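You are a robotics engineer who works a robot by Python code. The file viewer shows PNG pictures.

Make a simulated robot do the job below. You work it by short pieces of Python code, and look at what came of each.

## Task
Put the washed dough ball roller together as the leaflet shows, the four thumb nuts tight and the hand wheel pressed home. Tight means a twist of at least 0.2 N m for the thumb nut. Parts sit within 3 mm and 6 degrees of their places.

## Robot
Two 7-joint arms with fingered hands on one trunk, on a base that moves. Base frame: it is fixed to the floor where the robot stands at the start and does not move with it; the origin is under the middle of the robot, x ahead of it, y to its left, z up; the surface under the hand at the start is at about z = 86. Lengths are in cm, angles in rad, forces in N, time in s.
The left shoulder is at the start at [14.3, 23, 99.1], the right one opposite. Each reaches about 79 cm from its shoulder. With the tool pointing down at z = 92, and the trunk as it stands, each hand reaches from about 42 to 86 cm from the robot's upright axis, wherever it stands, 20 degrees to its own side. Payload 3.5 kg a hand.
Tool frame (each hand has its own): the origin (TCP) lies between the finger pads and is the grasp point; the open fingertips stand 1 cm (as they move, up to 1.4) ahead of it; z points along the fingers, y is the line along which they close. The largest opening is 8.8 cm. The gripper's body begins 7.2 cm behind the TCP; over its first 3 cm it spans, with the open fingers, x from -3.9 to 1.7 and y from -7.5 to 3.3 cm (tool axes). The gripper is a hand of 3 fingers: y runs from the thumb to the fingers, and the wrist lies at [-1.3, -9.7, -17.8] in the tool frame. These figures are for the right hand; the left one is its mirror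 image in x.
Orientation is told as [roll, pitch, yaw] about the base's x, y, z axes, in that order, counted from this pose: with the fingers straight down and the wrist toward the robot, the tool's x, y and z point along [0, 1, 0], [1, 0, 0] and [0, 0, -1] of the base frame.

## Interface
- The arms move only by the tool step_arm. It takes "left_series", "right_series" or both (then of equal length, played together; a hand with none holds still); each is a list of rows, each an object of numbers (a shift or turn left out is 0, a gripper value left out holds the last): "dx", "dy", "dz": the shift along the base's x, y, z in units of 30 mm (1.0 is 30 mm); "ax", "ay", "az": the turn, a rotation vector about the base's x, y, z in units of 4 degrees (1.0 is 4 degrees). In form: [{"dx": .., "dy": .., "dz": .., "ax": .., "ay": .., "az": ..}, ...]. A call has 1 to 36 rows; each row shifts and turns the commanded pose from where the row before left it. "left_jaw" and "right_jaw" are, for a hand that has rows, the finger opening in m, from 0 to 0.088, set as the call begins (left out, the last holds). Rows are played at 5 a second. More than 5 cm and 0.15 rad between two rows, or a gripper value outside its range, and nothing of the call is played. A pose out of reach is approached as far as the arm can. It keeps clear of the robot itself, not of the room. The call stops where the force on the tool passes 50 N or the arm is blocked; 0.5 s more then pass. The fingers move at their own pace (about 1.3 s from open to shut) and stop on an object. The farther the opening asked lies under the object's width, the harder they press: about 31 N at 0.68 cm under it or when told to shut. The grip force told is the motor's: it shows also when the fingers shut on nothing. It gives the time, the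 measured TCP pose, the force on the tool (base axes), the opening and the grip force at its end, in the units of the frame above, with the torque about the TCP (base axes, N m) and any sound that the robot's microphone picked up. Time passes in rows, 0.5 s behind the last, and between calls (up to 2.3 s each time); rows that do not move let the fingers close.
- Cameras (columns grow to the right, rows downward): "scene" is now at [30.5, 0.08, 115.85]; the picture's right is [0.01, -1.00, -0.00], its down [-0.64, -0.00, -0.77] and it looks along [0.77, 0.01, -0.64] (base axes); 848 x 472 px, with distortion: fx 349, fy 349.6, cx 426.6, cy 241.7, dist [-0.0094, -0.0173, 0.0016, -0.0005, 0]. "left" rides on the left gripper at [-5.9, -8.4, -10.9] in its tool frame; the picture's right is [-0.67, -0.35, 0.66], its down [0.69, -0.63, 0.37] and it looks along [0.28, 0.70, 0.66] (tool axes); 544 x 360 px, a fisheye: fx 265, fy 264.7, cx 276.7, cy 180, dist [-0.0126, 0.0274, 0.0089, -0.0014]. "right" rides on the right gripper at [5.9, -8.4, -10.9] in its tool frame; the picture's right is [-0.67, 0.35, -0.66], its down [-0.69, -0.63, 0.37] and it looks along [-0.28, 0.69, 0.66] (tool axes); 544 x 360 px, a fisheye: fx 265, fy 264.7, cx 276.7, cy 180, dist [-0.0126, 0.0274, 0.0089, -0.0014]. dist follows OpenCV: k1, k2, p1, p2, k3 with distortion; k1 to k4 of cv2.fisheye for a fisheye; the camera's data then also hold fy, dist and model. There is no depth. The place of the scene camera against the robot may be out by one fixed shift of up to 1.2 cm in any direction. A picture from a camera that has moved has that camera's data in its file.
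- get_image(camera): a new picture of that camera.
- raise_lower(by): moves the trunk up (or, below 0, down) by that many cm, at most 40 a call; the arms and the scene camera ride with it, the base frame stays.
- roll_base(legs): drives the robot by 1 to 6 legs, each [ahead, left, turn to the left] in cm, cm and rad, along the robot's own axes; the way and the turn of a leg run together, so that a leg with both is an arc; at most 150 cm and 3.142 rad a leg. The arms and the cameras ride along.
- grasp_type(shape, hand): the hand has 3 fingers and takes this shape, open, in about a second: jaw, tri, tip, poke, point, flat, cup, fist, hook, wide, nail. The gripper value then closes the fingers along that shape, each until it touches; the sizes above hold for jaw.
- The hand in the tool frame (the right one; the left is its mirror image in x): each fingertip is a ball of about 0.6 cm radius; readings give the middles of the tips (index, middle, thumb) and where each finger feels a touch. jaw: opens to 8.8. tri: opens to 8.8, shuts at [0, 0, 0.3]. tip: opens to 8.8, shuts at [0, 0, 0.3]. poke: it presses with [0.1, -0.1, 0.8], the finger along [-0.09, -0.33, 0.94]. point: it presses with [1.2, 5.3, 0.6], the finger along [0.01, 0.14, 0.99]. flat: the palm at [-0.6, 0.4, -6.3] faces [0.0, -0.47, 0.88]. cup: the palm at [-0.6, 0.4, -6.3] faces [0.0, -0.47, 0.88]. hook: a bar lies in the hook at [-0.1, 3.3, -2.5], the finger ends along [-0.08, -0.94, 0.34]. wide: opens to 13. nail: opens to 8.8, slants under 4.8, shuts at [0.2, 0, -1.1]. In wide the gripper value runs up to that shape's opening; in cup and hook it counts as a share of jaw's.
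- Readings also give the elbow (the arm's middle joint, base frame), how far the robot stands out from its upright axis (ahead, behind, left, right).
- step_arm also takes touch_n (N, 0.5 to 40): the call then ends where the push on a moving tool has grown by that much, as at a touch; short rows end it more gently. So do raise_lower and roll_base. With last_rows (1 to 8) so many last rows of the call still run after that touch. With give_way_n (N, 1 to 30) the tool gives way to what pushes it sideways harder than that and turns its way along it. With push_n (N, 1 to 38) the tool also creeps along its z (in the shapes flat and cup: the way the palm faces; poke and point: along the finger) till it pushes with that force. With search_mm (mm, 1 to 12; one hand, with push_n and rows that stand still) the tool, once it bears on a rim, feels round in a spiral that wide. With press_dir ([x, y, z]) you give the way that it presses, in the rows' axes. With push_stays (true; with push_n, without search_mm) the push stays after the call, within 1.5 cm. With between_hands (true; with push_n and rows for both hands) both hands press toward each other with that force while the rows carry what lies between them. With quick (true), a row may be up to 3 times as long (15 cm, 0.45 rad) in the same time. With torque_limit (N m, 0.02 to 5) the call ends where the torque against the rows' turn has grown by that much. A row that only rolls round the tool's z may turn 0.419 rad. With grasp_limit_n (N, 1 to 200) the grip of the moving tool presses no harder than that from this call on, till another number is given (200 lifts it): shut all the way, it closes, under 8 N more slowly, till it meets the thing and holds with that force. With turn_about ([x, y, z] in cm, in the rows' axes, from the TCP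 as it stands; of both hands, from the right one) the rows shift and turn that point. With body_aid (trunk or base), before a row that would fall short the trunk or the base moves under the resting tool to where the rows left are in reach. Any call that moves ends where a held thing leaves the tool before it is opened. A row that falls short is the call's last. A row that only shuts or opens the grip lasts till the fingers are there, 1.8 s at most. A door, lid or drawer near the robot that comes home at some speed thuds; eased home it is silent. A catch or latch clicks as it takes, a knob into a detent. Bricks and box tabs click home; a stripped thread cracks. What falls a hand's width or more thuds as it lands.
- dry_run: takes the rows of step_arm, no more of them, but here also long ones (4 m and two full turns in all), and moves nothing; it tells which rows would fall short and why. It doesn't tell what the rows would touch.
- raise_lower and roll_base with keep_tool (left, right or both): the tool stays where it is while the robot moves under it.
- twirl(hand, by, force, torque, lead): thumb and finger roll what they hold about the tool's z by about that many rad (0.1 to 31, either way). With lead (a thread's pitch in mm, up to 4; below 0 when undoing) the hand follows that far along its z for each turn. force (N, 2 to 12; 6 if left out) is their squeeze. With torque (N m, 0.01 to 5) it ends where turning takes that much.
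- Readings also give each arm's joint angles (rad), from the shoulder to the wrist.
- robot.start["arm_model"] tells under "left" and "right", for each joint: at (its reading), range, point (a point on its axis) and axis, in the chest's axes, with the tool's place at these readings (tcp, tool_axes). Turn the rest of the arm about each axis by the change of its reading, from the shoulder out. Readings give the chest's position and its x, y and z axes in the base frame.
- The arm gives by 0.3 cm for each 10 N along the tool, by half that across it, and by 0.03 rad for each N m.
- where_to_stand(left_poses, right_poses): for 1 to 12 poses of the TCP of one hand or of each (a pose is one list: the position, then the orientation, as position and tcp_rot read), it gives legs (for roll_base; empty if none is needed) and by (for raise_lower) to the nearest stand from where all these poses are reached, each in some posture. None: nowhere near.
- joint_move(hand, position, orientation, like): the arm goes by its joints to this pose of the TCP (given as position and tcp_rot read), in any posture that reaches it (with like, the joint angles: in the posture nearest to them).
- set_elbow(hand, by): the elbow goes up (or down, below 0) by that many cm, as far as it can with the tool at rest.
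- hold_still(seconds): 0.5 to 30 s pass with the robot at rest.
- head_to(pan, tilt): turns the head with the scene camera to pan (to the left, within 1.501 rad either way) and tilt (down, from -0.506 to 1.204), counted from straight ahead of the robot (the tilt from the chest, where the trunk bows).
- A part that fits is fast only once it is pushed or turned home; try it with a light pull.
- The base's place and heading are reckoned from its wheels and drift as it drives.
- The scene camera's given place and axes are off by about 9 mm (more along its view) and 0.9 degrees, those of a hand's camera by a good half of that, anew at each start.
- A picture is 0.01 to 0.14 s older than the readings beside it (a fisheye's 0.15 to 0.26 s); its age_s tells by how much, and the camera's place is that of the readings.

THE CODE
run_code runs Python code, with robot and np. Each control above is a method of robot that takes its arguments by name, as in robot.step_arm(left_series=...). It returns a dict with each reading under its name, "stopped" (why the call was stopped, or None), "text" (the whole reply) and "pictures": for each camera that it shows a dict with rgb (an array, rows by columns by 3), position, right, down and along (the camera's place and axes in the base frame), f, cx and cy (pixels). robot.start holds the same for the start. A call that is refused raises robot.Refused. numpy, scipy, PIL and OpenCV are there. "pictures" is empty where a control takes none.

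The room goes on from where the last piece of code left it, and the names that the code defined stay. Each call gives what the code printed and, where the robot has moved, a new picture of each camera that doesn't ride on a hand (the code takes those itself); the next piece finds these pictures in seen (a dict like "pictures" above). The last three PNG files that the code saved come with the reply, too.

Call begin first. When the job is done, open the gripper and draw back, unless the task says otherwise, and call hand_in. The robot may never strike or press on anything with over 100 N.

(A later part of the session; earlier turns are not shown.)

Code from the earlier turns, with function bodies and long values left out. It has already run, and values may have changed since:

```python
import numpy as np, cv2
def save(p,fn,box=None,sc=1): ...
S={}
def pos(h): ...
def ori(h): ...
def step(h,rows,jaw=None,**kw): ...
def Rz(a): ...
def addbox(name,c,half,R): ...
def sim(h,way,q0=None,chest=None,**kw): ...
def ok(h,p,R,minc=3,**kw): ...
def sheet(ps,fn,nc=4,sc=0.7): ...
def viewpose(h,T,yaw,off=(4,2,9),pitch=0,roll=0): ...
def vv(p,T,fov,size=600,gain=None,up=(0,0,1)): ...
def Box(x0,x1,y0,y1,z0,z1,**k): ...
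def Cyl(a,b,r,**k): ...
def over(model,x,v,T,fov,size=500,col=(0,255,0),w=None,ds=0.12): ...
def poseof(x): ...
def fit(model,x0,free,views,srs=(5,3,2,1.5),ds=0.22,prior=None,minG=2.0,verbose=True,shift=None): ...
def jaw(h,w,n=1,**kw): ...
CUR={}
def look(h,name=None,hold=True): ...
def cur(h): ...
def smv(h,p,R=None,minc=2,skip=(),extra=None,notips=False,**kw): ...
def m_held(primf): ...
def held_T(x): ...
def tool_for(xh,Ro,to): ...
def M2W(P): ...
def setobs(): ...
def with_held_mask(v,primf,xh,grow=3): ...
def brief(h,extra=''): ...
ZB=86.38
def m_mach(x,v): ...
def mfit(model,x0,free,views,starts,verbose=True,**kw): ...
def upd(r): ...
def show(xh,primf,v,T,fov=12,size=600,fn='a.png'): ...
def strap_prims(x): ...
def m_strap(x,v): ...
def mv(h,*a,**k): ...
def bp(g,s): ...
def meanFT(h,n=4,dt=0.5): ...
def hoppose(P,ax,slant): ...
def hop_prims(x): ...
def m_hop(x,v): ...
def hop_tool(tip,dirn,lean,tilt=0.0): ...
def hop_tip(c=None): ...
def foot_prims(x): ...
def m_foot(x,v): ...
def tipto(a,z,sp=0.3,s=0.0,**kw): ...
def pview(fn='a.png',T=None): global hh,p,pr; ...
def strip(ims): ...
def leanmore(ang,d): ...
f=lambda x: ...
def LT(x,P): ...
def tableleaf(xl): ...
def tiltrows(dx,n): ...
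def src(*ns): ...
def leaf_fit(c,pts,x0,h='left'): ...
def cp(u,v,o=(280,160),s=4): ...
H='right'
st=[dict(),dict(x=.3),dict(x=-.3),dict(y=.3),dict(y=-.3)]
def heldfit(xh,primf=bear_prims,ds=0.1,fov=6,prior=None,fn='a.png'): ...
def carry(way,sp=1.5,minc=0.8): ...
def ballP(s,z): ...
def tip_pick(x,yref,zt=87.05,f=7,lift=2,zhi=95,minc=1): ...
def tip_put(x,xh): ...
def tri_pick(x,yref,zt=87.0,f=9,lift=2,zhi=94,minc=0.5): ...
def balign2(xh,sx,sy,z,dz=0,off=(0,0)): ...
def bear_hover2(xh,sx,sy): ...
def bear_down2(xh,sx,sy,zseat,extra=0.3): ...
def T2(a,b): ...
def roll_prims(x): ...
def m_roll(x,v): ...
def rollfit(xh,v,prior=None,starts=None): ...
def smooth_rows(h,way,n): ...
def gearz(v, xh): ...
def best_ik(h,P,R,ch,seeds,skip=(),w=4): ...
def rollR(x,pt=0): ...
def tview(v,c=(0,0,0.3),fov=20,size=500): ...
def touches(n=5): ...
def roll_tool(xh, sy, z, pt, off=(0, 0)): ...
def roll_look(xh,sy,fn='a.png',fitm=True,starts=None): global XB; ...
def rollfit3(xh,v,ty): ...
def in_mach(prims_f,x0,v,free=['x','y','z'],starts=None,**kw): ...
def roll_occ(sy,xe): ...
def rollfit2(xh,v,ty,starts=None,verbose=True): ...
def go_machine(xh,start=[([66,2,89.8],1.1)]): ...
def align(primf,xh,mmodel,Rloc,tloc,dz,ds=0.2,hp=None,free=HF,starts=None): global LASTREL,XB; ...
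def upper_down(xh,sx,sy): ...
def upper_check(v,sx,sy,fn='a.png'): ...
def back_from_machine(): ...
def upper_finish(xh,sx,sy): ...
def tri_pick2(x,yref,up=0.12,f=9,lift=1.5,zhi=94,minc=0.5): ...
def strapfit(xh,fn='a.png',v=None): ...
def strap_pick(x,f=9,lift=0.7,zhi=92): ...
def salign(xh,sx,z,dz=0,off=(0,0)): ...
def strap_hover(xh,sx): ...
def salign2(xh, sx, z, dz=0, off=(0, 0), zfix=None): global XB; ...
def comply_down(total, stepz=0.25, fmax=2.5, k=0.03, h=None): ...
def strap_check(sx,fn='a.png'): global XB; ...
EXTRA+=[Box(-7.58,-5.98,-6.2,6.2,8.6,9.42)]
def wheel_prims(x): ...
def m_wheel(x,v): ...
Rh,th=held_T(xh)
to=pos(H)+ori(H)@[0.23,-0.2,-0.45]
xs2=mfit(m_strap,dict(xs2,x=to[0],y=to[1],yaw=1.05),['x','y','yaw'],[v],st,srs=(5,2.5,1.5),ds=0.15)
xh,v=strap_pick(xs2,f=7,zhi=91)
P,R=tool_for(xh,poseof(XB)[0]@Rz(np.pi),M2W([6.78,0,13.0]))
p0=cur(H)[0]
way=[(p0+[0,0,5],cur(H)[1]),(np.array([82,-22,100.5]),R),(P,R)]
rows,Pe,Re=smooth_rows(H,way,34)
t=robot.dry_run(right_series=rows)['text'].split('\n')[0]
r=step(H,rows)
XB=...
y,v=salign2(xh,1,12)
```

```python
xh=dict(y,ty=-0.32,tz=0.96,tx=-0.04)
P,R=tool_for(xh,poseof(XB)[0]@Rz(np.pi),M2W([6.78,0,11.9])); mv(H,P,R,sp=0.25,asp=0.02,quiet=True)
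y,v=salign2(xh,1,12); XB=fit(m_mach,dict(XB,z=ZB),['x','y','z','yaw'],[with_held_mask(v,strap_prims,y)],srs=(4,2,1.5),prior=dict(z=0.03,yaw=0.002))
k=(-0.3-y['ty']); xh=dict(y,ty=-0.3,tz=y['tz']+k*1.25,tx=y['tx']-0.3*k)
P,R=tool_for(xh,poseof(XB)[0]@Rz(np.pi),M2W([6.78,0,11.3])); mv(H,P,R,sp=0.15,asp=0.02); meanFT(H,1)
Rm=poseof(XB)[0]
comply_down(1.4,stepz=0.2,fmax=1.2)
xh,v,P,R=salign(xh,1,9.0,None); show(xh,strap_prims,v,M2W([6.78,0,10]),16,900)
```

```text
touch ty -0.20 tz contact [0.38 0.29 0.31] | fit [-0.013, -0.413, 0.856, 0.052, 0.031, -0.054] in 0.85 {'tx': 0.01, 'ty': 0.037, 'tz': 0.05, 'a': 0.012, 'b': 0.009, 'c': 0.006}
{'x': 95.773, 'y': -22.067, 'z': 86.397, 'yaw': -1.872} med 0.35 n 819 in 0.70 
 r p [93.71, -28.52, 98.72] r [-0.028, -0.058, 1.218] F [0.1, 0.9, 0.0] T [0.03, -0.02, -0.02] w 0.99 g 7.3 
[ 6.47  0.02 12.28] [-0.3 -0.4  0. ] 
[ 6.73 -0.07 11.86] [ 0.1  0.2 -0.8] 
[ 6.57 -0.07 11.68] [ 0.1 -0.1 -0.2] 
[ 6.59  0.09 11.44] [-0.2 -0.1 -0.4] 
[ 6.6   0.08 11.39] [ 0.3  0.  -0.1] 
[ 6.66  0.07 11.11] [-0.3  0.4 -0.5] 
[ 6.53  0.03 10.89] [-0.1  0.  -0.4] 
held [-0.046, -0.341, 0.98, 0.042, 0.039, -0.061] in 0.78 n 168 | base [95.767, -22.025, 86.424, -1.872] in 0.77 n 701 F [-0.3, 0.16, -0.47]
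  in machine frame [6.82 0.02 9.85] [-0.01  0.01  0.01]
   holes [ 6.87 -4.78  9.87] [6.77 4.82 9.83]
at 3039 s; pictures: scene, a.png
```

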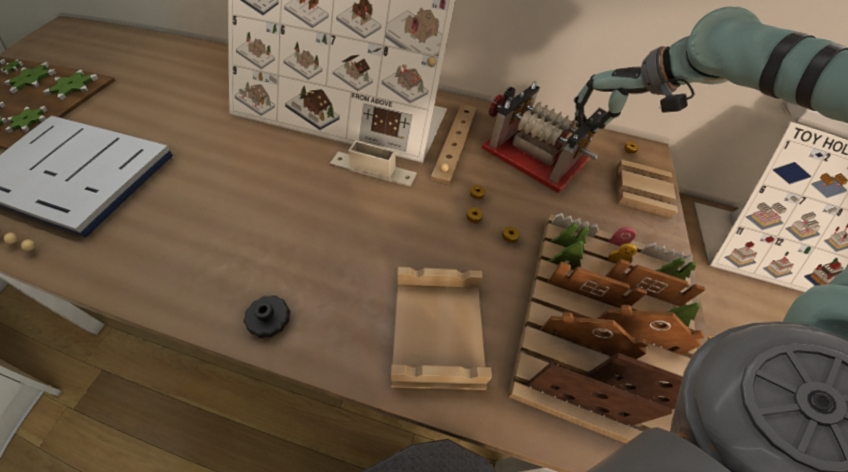

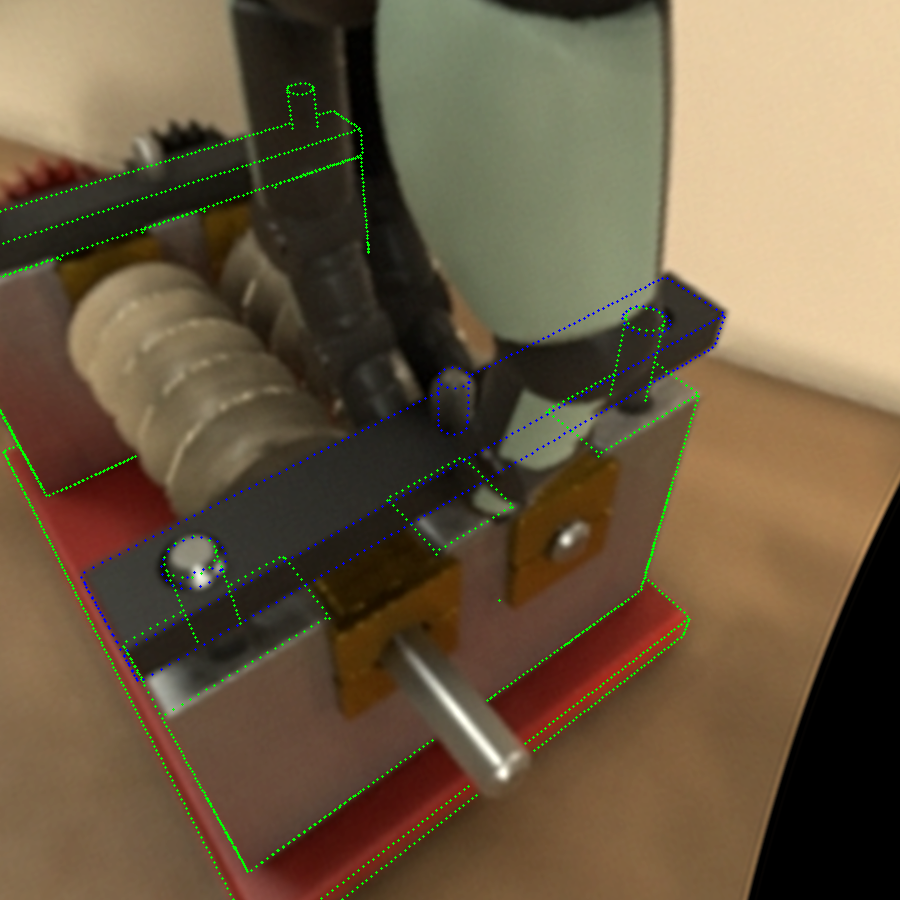

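```python
comply_down(1.5,stepz=0.25,fmax=1.5)
jaw(H,2.6,n=4); print(S.get('right_touch')); CUR.pop(H,None)
mv(H,d=[0,0,2.5],sp=0.3,touch_n=2.5); mv(H,d=[0,0,3],sp=1,quiet=True)
strap_check(1)
EXTRA+=[Box(5.98,7.58,-6.2,6.2,8.6,9.42)]
addbox('strapR',M2W([6.78,0,9.8]),[0.8,6.2,1.2],poseof(XB)[0])
```

```text
[ 6.59  0.01 10.52] [ 0.3 -0.1 -0.3] 
[ 6.67 -0.08 10.24] [ 0.1  0.5 -0.2] 
[ 6.6  -0.04 10.13] [ 0.2  0.3 -0. ] 
[ 6.53  0.03 10.01] [ 0.1 -0.2 -0.1] 
[6.57 0.04 9.56] [-0.3  0.2  0.2] 
[ 6.54 -0.01  9.59] [-0.3 -0.3  2.3] STOP
None
 r p [93.88, -28.35, 98.53] r [-0.028, -0.058, 1.218] F [0.2, -0.5, -0.2] T [0.02, -0.01, 0.03] w 2.3 g 0.0 
strap at [6.81 0.01 8.61] tilt -0.009 in 0.72
at 3053 s; pictures: scene, a.png
```

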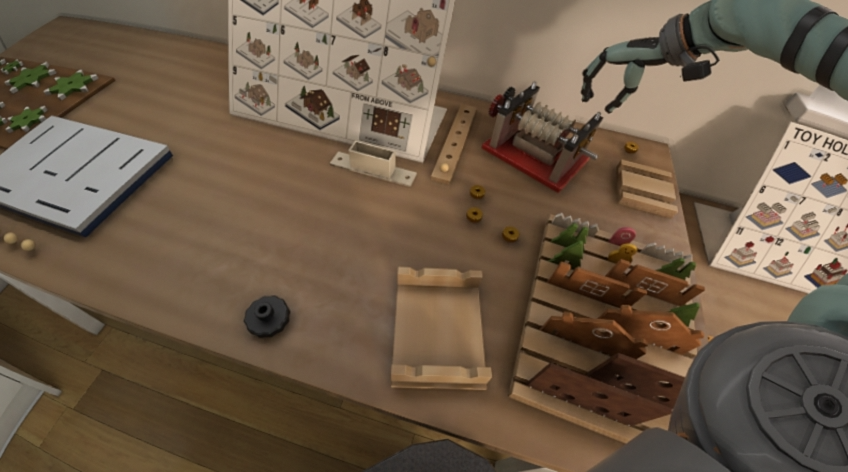

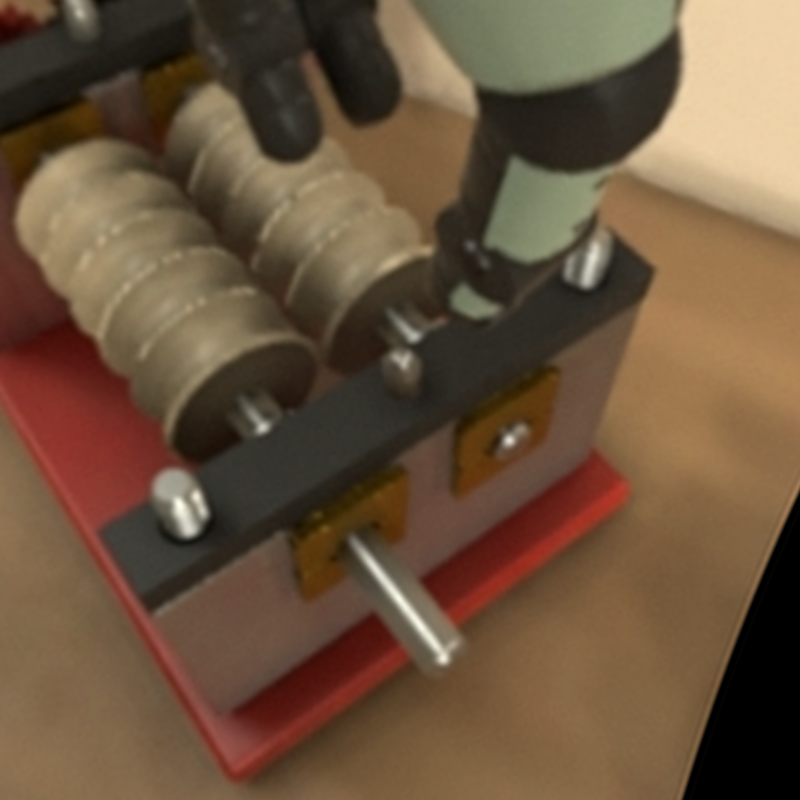

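```python
back_from_machine()
upd(robot.grasp_type(shape='tip',hand=H)); jaw(H,3.6,n=4)
T=np.array([79.7,-15.1,86.8]); VN=[]
for yw,pt,off in ((1.3,0,(2.5,2.5,6)),(0.4,-0.45,(2.5,2.5,5.5))):
    P,R=viewpose('right',T,yw,off,pitch=pt); o=ok(H,P,R,1.5); print(o)
    if o[0]: smv('right',P,R,minc=1.5,sp=2.5,quiet=True); VN.append(look('right'))
def nut_prims(x): return [Cyl([0,0,0],[0,0,x['T']],x['R']),Cyl([0,0,-0.001],[0,0,x['T']+.001],x['rb'],neg=True,nocap=(0,))]
def m_nut(x,v): return (nut_prims(x),)+poseof(x)
xn=dict(x=79.7,y=-15.1,z=86.03,yaw=0.,T=1.3,R=1.25,rb=0.4)
xn=mfit(m_nut,xn,['x','y','T','R','rb'],VN,st,srs=(6,3,2),ds=0.08,prior=dict(T=.3,R=.2,rb=.1))
sheet([vv(v,T,6,500) for v in VN]+[over(m_nut,xn,v,T,6,500) for v in VN],'a.png',len(VN),1)
```

```text
(True, ((4.4, 'rack3', 'tip'), np.float64(0.0), np.float64(0.61)), 'every row is in reach')
(False, ((0.4, 'rack', 'hand'), np.float64(0.0), np.float64(0.05)), 'every row is in reach')
{'x': 79.042, 'y': -15.007, 'T': 1.635, 'R': 1.248, 'rb': 0.472} med 0.26 n 216 in 0.73
at 3061 s; pictures: scene, a.png
```

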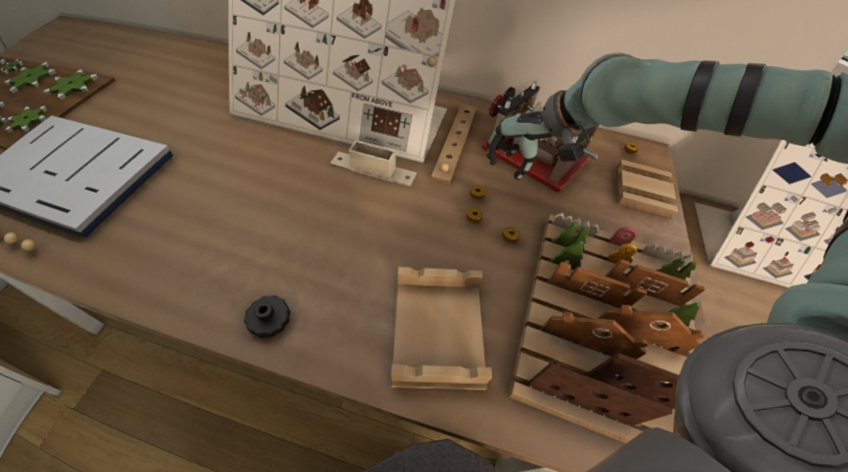

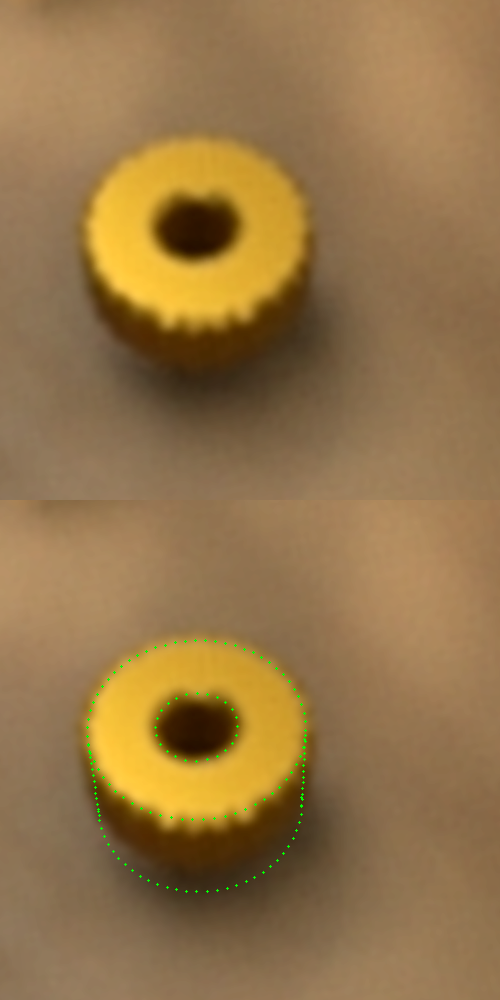

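```python
T=np.array([79.1,-15.0,87.0])
for yw,pt,off in ((2.3,0.3,(2.5,2.5,7)),(0.75,-0.35,(2.5,3.5,5.5))):
    P,R=viewpose('right',T,yw,off,pitch=pt); o=ok(H,P,R,1.0); print(o)
    if o[0]: smv('right',P,R,minc=1.0,sp=2,quiet=True); VN.append(look('right'))
def nut_prims(x): return [Cyl([0,0,x['T']-x['D']],[0,0,x['T']],x['R']),Cyl([0,0,-0.001],[0,0,x['T']+.001],x['rb'],neg=True,nocap=(0,))]
xn=mfit(m_nut,dict(xn,D=1.1,T=1.55),['x','y','T','D','R','rb'],VN,st,srs=(6,3,2),ds=0.08,prior=dict(T=.3,D=.3,R=.2,rb=.1))
sheet([vv(v,T,6,500) for v in VN]+[over(m_nut,xn,v,T,6,500) for v in VN],'a.png',len(VN),1)
```

```text
(True, ((4.8, 'rack3', 'tip'), np.float64(0.0), np.float64(0.38)), 'every row is in reach')
(False, ((-0.5, 'rack', 'hand'), np.float64(0.0), np.float64(0.1)), 'every row is in reach')
{'x': 79.233, 'y': -14.751, 'T': 1.205, 'D': 0.119, 'R': 1.301, 'rb': 0.469} med 0.36 n 411 in 0.75
at 3064 s; pictures: scene, a.png
```

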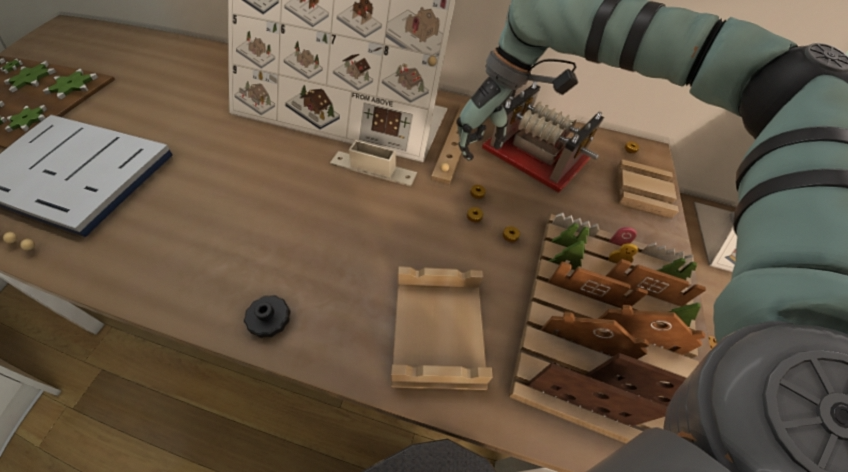

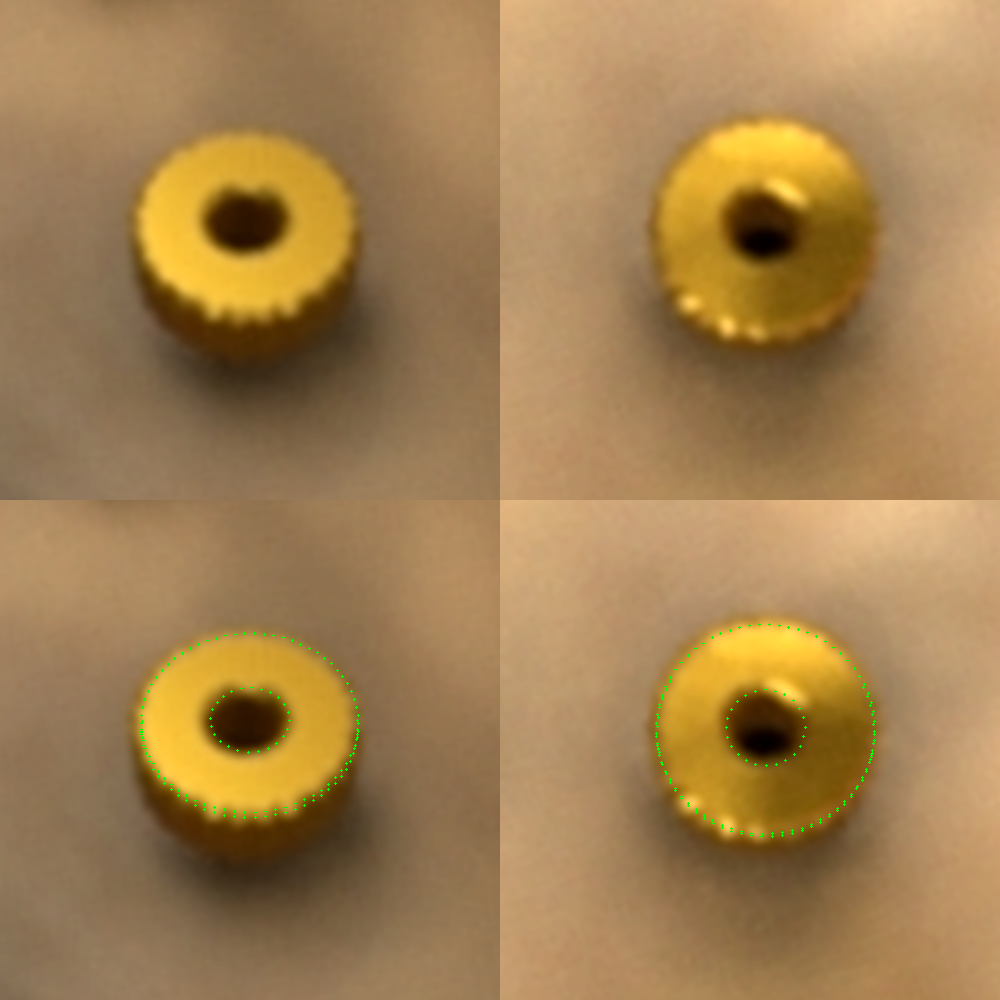

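```python
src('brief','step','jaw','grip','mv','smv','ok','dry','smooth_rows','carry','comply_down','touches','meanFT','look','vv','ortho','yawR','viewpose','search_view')
brief('right'); brief('left')
```

```text
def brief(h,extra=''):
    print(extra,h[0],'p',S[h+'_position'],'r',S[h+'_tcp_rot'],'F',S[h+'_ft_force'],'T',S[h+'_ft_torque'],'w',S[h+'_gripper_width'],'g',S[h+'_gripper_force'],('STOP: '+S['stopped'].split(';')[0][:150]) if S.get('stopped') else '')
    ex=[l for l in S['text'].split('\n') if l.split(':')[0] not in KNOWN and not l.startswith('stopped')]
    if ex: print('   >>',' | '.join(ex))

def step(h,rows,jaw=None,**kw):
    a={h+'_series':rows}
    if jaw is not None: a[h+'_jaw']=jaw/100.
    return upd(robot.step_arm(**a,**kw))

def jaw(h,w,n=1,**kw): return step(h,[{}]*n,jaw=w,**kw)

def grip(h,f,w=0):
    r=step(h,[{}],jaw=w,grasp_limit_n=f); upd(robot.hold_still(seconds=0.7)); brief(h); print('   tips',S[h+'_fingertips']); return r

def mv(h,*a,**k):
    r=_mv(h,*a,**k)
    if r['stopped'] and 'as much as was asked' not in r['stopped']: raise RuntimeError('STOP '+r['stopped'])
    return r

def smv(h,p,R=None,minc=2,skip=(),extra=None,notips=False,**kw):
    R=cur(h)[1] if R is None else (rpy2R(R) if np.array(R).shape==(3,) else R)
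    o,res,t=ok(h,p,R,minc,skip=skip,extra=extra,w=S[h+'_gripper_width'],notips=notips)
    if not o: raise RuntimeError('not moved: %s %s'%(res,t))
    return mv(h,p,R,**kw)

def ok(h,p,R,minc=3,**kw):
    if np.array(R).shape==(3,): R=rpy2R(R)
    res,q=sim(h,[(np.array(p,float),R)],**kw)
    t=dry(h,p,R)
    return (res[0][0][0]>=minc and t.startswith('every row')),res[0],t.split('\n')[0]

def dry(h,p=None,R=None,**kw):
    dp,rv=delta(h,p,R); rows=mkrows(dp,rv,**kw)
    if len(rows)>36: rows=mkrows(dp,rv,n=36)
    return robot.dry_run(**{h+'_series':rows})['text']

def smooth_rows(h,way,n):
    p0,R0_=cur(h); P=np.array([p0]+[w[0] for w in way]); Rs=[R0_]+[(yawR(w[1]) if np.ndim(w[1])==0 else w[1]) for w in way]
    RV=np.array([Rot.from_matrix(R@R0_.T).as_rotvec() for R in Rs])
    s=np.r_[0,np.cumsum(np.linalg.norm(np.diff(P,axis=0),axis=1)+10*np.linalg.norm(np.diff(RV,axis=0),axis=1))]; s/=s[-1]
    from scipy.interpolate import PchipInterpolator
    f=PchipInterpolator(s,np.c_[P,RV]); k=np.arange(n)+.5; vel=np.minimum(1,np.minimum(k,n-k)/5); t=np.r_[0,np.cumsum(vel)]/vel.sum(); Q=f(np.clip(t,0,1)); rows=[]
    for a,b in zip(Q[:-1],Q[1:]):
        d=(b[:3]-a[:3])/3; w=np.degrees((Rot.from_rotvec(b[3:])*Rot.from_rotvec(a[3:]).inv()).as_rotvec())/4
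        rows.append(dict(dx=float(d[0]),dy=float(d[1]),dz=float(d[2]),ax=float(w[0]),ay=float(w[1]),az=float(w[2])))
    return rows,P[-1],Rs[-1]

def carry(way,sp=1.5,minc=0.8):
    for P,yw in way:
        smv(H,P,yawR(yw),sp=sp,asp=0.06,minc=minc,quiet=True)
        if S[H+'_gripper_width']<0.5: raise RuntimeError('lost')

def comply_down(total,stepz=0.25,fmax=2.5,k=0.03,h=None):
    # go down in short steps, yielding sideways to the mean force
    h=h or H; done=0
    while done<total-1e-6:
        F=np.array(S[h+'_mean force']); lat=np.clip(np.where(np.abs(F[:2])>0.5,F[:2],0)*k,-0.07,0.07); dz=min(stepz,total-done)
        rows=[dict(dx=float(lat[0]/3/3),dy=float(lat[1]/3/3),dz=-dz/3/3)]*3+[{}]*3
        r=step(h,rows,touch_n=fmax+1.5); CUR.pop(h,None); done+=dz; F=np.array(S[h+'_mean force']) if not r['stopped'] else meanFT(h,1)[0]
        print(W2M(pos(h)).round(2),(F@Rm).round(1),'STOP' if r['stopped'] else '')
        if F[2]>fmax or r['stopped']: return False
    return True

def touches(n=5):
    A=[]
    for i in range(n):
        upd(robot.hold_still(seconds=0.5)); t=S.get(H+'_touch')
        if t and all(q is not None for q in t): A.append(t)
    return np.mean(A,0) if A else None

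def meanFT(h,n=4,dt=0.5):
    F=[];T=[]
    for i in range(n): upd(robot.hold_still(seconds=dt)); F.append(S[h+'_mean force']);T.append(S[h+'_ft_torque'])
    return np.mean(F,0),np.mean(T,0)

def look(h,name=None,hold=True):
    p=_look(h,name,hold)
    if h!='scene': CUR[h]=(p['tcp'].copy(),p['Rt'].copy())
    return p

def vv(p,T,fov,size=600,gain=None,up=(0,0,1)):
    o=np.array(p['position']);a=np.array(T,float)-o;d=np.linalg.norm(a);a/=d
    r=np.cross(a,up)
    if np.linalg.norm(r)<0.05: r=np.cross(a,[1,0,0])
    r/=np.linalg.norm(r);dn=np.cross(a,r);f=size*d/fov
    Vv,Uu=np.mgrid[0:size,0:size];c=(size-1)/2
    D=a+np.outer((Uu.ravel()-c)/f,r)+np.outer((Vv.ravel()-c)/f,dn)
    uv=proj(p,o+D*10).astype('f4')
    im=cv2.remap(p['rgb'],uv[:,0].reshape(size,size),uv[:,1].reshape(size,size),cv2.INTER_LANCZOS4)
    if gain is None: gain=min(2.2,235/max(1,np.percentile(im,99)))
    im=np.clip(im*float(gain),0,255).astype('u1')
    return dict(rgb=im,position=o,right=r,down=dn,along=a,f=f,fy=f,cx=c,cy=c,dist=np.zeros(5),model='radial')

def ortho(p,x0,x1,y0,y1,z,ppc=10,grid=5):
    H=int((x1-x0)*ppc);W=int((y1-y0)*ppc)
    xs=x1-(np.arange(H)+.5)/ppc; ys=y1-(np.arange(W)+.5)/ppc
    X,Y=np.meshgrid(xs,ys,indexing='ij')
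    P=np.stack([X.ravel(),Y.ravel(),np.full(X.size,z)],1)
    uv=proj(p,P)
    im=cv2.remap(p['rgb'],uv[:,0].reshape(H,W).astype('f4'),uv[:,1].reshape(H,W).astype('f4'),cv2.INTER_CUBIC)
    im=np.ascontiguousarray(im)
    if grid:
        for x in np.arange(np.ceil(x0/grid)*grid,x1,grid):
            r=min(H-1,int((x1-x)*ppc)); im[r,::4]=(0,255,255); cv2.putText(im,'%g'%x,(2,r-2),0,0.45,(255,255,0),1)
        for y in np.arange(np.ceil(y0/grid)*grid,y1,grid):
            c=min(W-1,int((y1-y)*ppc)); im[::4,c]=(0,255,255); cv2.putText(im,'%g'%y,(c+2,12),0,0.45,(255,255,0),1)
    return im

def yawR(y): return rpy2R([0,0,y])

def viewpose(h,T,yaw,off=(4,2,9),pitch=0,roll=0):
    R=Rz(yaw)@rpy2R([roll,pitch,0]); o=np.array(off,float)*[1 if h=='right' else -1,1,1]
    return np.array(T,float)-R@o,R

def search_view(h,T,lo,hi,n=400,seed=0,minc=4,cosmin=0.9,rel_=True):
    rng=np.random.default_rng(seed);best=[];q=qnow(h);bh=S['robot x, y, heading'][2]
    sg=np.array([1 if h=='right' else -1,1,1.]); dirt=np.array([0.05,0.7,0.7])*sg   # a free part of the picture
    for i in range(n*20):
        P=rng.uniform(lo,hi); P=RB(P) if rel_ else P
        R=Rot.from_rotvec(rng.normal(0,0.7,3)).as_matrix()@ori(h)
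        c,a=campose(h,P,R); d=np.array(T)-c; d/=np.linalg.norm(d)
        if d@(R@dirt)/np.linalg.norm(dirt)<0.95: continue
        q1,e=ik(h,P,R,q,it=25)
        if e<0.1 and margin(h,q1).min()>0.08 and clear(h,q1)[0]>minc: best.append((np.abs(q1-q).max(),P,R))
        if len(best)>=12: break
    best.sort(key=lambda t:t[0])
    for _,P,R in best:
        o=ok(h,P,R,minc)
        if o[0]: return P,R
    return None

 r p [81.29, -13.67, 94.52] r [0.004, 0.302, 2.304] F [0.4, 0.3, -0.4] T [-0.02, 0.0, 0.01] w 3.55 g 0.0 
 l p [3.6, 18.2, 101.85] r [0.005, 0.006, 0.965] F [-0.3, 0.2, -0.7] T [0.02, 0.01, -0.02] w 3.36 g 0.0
at 3064 s; pictures: none, as the robot has not moved
```

```python
import inspect
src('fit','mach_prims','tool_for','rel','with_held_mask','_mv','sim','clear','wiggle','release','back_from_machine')
v=look('right'); s=look('scene')
save(v,'a.png',sc=2); save(s,'b.png',sc=1.5)
print(S['text'])
```

```text
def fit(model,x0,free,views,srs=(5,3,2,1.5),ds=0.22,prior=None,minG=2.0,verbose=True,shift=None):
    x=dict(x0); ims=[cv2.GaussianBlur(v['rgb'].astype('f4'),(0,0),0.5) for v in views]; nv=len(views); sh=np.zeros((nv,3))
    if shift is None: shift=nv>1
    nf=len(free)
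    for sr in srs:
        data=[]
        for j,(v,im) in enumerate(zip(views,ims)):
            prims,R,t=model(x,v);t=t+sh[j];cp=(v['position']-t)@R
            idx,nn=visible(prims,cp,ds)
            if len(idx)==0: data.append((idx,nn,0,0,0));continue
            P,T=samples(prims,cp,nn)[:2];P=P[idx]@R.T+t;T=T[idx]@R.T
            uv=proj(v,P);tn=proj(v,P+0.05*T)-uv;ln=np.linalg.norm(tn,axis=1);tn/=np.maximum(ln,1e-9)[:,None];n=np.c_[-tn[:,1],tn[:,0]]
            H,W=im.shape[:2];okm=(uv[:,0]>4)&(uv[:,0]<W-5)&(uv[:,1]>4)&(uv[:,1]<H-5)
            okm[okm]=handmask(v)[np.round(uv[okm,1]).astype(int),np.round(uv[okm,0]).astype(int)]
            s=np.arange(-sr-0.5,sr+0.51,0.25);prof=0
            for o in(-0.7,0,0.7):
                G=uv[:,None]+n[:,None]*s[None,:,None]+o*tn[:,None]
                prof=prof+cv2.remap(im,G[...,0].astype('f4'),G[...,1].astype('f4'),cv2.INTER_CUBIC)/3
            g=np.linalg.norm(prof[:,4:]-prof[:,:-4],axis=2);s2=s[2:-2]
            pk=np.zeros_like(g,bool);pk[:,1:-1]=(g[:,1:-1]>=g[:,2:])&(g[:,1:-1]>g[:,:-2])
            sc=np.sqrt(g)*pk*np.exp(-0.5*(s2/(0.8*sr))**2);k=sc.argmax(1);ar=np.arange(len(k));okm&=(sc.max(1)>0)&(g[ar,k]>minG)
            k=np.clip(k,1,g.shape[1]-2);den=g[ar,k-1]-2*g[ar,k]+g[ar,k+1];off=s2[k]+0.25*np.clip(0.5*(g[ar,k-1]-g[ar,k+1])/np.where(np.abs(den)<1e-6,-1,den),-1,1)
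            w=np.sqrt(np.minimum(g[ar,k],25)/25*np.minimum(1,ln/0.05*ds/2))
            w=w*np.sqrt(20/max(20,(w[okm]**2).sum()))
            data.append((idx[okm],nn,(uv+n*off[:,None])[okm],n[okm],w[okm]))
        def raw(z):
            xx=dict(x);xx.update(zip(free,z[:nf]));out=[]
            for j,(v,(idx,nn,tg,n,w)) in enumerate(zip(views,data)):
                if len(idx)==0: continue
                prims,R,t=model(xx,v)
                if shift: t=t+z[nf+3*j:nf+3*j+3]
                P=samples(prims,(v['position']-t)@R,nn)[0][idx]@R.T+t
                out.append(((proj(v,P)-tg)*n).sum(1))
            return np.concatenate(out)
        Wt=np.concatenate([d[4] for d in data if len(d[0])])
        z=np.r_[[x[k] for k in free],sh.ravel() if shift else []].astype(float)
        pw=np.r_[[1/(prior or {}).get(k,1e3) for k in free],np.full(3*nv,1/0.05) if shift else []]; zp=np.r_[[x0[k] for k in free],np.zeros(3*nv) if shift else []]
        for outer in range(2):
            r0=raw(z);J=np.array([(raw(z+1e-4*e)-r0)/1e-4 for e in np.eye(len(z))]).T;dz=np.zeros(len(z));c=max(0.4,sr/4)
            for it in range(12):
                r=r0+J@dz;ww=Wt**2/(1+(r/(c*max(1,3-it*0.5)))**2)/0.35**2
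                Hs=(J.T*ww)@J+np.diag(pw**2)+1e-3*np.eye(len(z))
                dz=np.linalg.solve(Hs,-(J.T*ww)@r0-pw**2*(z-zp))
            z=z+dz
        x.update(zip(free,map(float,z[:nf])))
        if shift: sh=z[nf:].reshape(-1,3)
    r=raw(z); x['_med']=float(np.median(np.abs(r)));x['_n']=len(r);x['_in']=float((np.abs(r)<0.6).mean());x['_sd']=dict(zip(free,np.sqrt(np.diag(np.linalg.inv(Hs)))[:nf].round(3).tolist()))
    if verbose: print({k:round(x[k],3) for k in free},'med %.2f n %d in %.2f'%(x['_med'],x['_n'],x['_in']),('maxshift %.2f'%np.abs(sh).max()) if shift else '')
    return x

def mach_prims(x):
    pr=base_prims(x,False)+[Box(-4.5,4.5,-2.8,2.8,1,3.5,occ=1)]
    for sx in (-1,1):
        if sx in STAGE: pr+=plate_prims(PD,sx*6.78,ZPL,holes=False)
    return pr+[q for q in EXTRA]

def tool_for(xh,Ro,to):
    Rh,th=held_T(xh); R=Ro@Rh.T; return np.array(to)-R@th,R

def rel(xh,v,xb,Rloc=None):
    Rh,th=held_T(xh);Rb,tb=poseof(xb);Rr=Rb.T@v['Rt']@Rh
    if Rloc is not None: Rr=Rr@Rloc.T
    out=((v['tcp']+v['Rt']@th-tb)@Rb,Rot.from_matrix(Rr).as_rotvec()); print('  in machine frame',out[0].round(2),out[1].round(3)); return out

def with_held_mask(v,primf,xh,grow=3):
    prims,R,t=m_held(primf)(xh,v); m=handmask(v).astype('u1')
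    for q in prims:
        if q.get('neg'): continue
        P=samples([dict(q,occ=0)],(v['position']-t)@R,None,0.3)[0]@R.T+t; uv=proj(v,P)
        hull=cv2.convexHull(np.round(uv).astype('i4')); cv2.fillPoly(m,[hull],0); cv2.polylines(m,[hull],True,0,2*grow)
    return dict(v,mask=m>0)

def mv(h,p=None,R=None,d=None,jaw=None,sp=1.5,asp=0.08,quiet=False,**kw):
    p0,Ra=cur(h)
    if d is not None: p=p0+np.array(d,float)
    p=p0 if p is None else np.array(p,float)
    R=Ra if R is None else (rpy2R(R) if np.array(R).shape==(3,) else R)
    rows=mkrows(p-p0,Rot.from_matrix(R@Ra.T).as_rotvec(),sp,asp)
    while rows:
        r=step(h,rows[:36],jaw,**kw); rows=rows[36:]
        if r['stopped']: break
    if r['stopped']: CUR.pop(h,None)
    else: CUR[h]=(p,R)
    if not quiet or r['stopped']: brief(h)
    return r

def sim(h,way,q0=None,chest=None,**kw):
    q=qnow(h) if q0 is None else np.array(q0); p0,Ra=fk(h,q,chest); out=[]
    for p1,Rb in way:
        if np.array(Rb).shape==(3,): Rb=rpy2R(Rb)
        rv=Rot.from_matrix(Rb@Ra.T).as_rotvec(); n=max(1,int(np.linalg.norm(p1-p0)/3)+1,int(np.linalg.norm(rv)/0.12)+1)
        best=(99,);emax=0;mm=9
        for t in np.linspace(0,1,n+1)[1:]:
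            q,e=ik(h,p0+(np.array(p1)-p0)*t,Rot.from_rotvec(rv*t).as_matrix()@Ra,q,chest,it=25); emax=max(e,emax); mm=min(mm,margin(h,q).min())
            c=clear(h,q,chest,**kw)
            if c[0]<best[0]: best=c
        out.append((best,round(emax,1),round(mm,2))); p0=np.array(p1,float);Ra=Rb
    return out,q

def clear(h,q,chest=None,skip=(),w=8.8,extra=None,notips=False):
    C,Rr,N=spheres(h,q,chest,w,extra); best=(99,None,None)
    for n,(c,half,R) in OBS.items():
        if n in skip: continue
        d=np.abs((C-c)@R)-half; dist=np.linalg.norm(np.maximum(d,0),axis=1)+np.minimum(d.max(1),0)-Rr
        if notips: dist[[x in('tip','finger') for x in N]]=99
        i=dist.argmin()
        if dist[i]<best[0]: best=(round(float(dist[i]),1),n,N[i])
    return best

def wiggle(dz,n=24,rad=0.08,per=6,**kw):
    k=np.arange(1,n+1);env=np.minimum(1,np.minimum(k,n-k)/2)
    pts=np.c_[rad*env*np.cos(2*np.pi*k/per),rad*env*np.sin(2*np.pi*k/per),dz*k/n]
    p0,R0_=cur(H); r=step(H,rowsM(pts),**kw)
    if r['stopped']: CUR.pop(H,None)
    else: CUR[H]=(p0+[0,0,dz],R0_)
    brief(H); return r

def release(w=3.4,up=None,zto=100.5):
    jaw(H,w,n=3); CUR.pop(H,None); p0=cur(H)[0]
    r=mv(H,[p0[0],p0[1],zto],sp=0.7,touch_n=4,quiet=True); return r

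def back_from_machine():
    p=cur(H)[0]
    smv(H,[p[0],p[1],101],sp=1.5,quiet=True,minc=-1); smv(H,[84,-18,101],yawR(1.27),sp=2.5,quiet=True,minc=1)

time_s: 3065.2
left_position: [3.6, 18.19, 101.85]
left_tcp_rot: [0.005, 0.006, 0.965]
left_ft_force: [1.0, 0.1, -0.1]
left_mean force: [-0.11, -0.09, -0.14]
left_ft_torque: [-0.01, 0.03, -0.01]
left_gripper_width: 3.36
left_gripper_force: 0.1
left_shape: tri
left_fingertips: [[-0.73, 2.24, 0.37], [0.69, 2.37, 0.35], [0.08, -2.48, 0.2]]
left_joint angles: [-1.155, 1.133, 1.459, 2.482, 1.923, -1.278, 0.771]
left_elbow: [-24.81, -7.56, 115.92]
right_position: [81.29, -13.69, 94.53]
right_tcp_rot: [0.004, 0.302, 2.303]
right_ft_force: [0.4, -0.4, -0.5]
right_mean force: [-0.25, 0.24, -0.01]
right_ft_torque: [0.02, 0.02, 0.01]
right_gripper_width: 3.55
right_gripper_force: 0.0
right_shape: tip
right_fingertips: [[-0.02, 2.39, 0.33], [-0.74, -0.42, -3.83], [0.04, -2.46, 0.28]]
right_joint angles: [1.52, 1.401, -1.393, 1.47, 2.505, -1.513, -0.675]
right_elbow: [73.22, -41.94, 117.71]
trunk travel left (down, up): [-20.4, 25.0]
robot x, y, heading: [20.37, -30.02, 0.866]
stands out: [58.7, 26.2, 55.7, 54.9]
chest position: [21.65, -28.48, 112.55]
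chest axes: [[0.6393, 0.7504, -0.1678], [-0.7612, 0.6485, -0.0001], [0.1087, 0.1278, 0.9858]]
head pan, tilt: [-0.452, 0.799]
at 3065 s; pictures: scene, a.png, b.png
```

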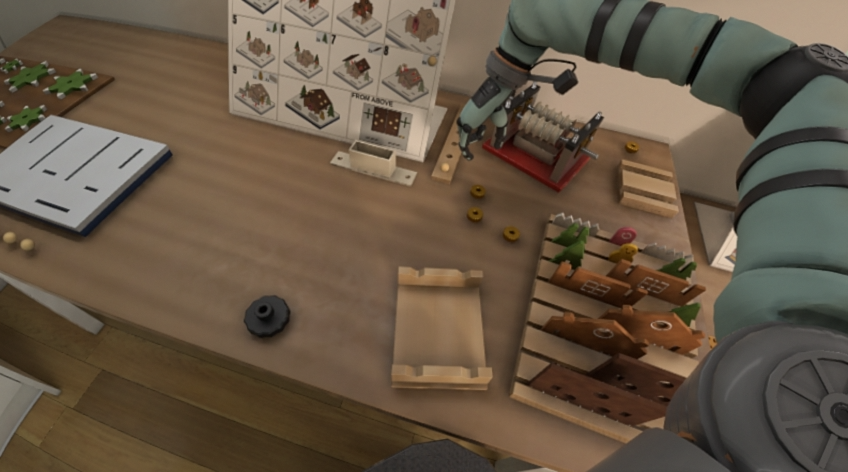

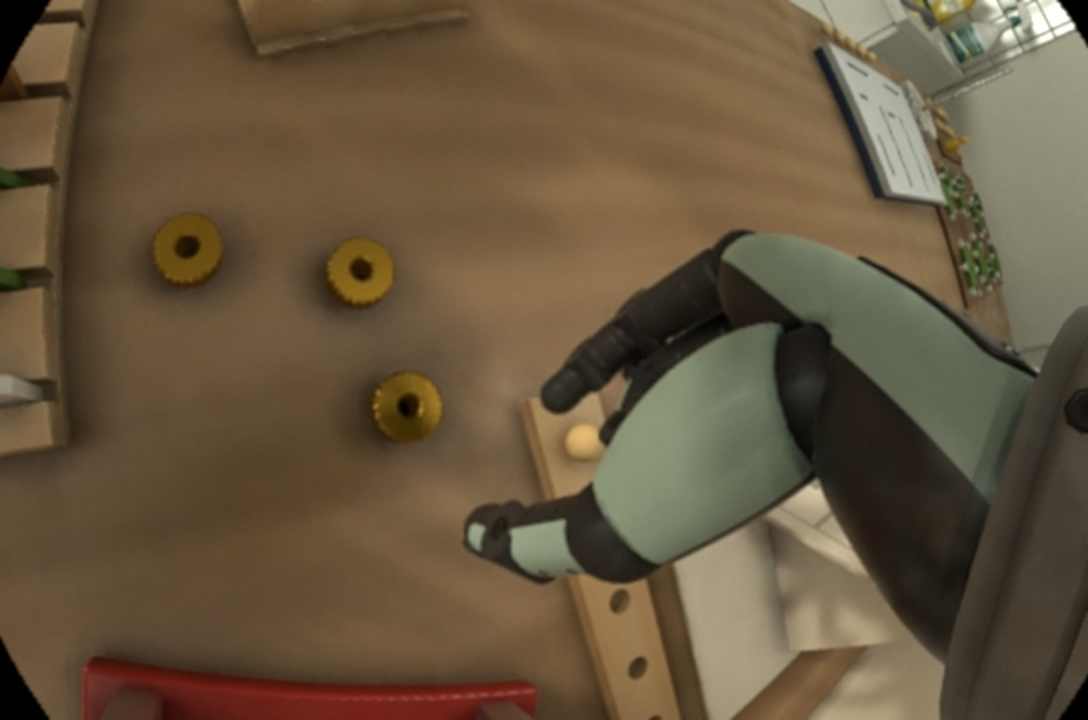

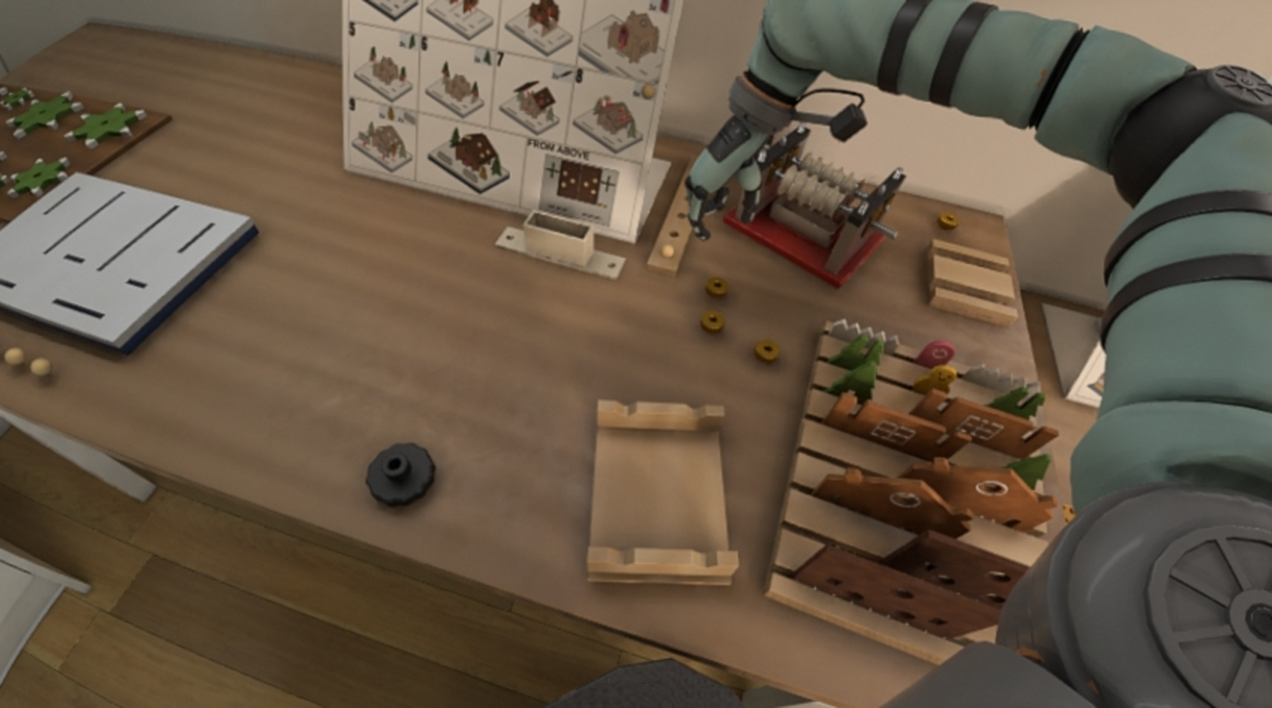

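```python
N0=[(79.2,-14.8),(73.8,-16.1),(73,-22.8)]
ws=[vv(v,[a,b,86.6],5,400) for a,b in N0]+[vv(s,[a,b,86.6],6,400) for a,b in N0]
sheet(ws,'a.png',3,1)
import os,glob
print(sorted(glob.glob('*.png')))
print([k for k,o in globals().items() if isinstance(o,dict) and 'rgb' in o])
```

```text
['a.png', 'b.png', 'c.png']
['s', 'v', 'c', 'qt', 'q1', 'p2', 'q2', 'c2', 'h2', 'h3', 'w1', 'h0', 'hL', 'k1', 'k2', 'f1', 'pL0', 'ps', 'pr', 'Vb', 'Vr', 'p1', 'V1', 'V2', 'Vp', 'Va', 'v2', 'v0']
at 3065 s; pictures: a.png
```

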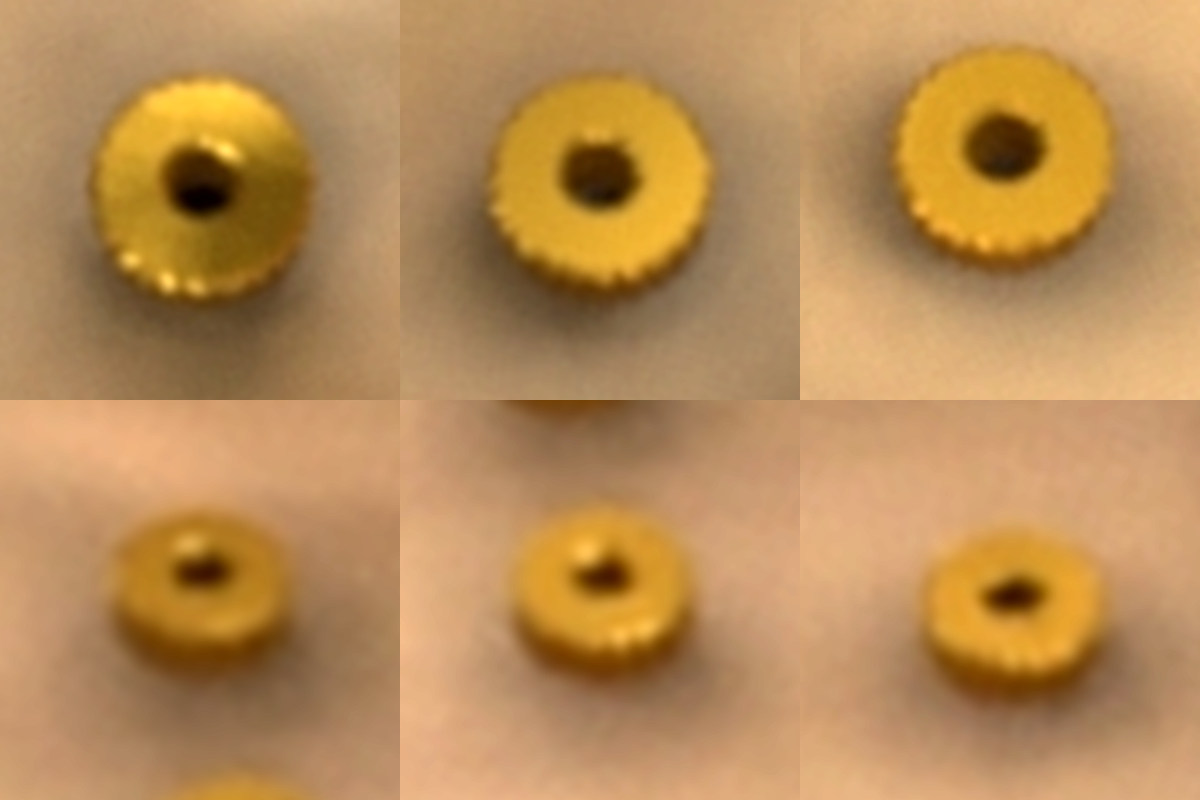

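```python
ks=['c','qt','q1','p2','q2','c2','h2','h3','w1','h0','hL','k1','k2','f1','pL0','ps','pr','p1']
ims=[cv2.resize(globals()[k]['rgb'],(400,260)) for k in ks]
for im,k in zip(ims,ks): cv2.putText(im,k,(5,20),0,0.7,(255,255,0),2)
sheet(ims,'a.png',4,0.9)
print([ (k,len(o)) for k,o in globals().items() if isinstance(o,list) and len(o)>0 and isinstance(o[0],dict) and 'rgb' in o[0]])
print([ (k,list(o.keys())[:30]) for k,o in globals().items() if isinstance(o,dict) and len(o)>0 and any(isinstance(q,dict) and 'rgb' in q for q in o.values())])
```

```text
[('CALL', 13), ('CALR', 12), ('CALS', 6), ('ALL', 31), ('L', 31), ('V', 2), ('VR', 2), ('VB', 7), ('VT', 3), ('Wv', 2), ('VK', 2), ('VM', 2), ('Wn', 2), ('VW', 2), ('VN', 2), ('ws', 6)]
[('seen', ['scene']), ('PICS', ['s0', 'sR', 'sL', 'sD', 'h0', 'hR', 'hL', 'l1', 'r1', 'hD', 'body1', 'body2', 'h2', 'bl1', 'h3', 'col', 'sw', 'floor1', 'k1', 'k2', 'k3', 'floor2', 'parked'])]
at 3065 s; pictures: a.png
```

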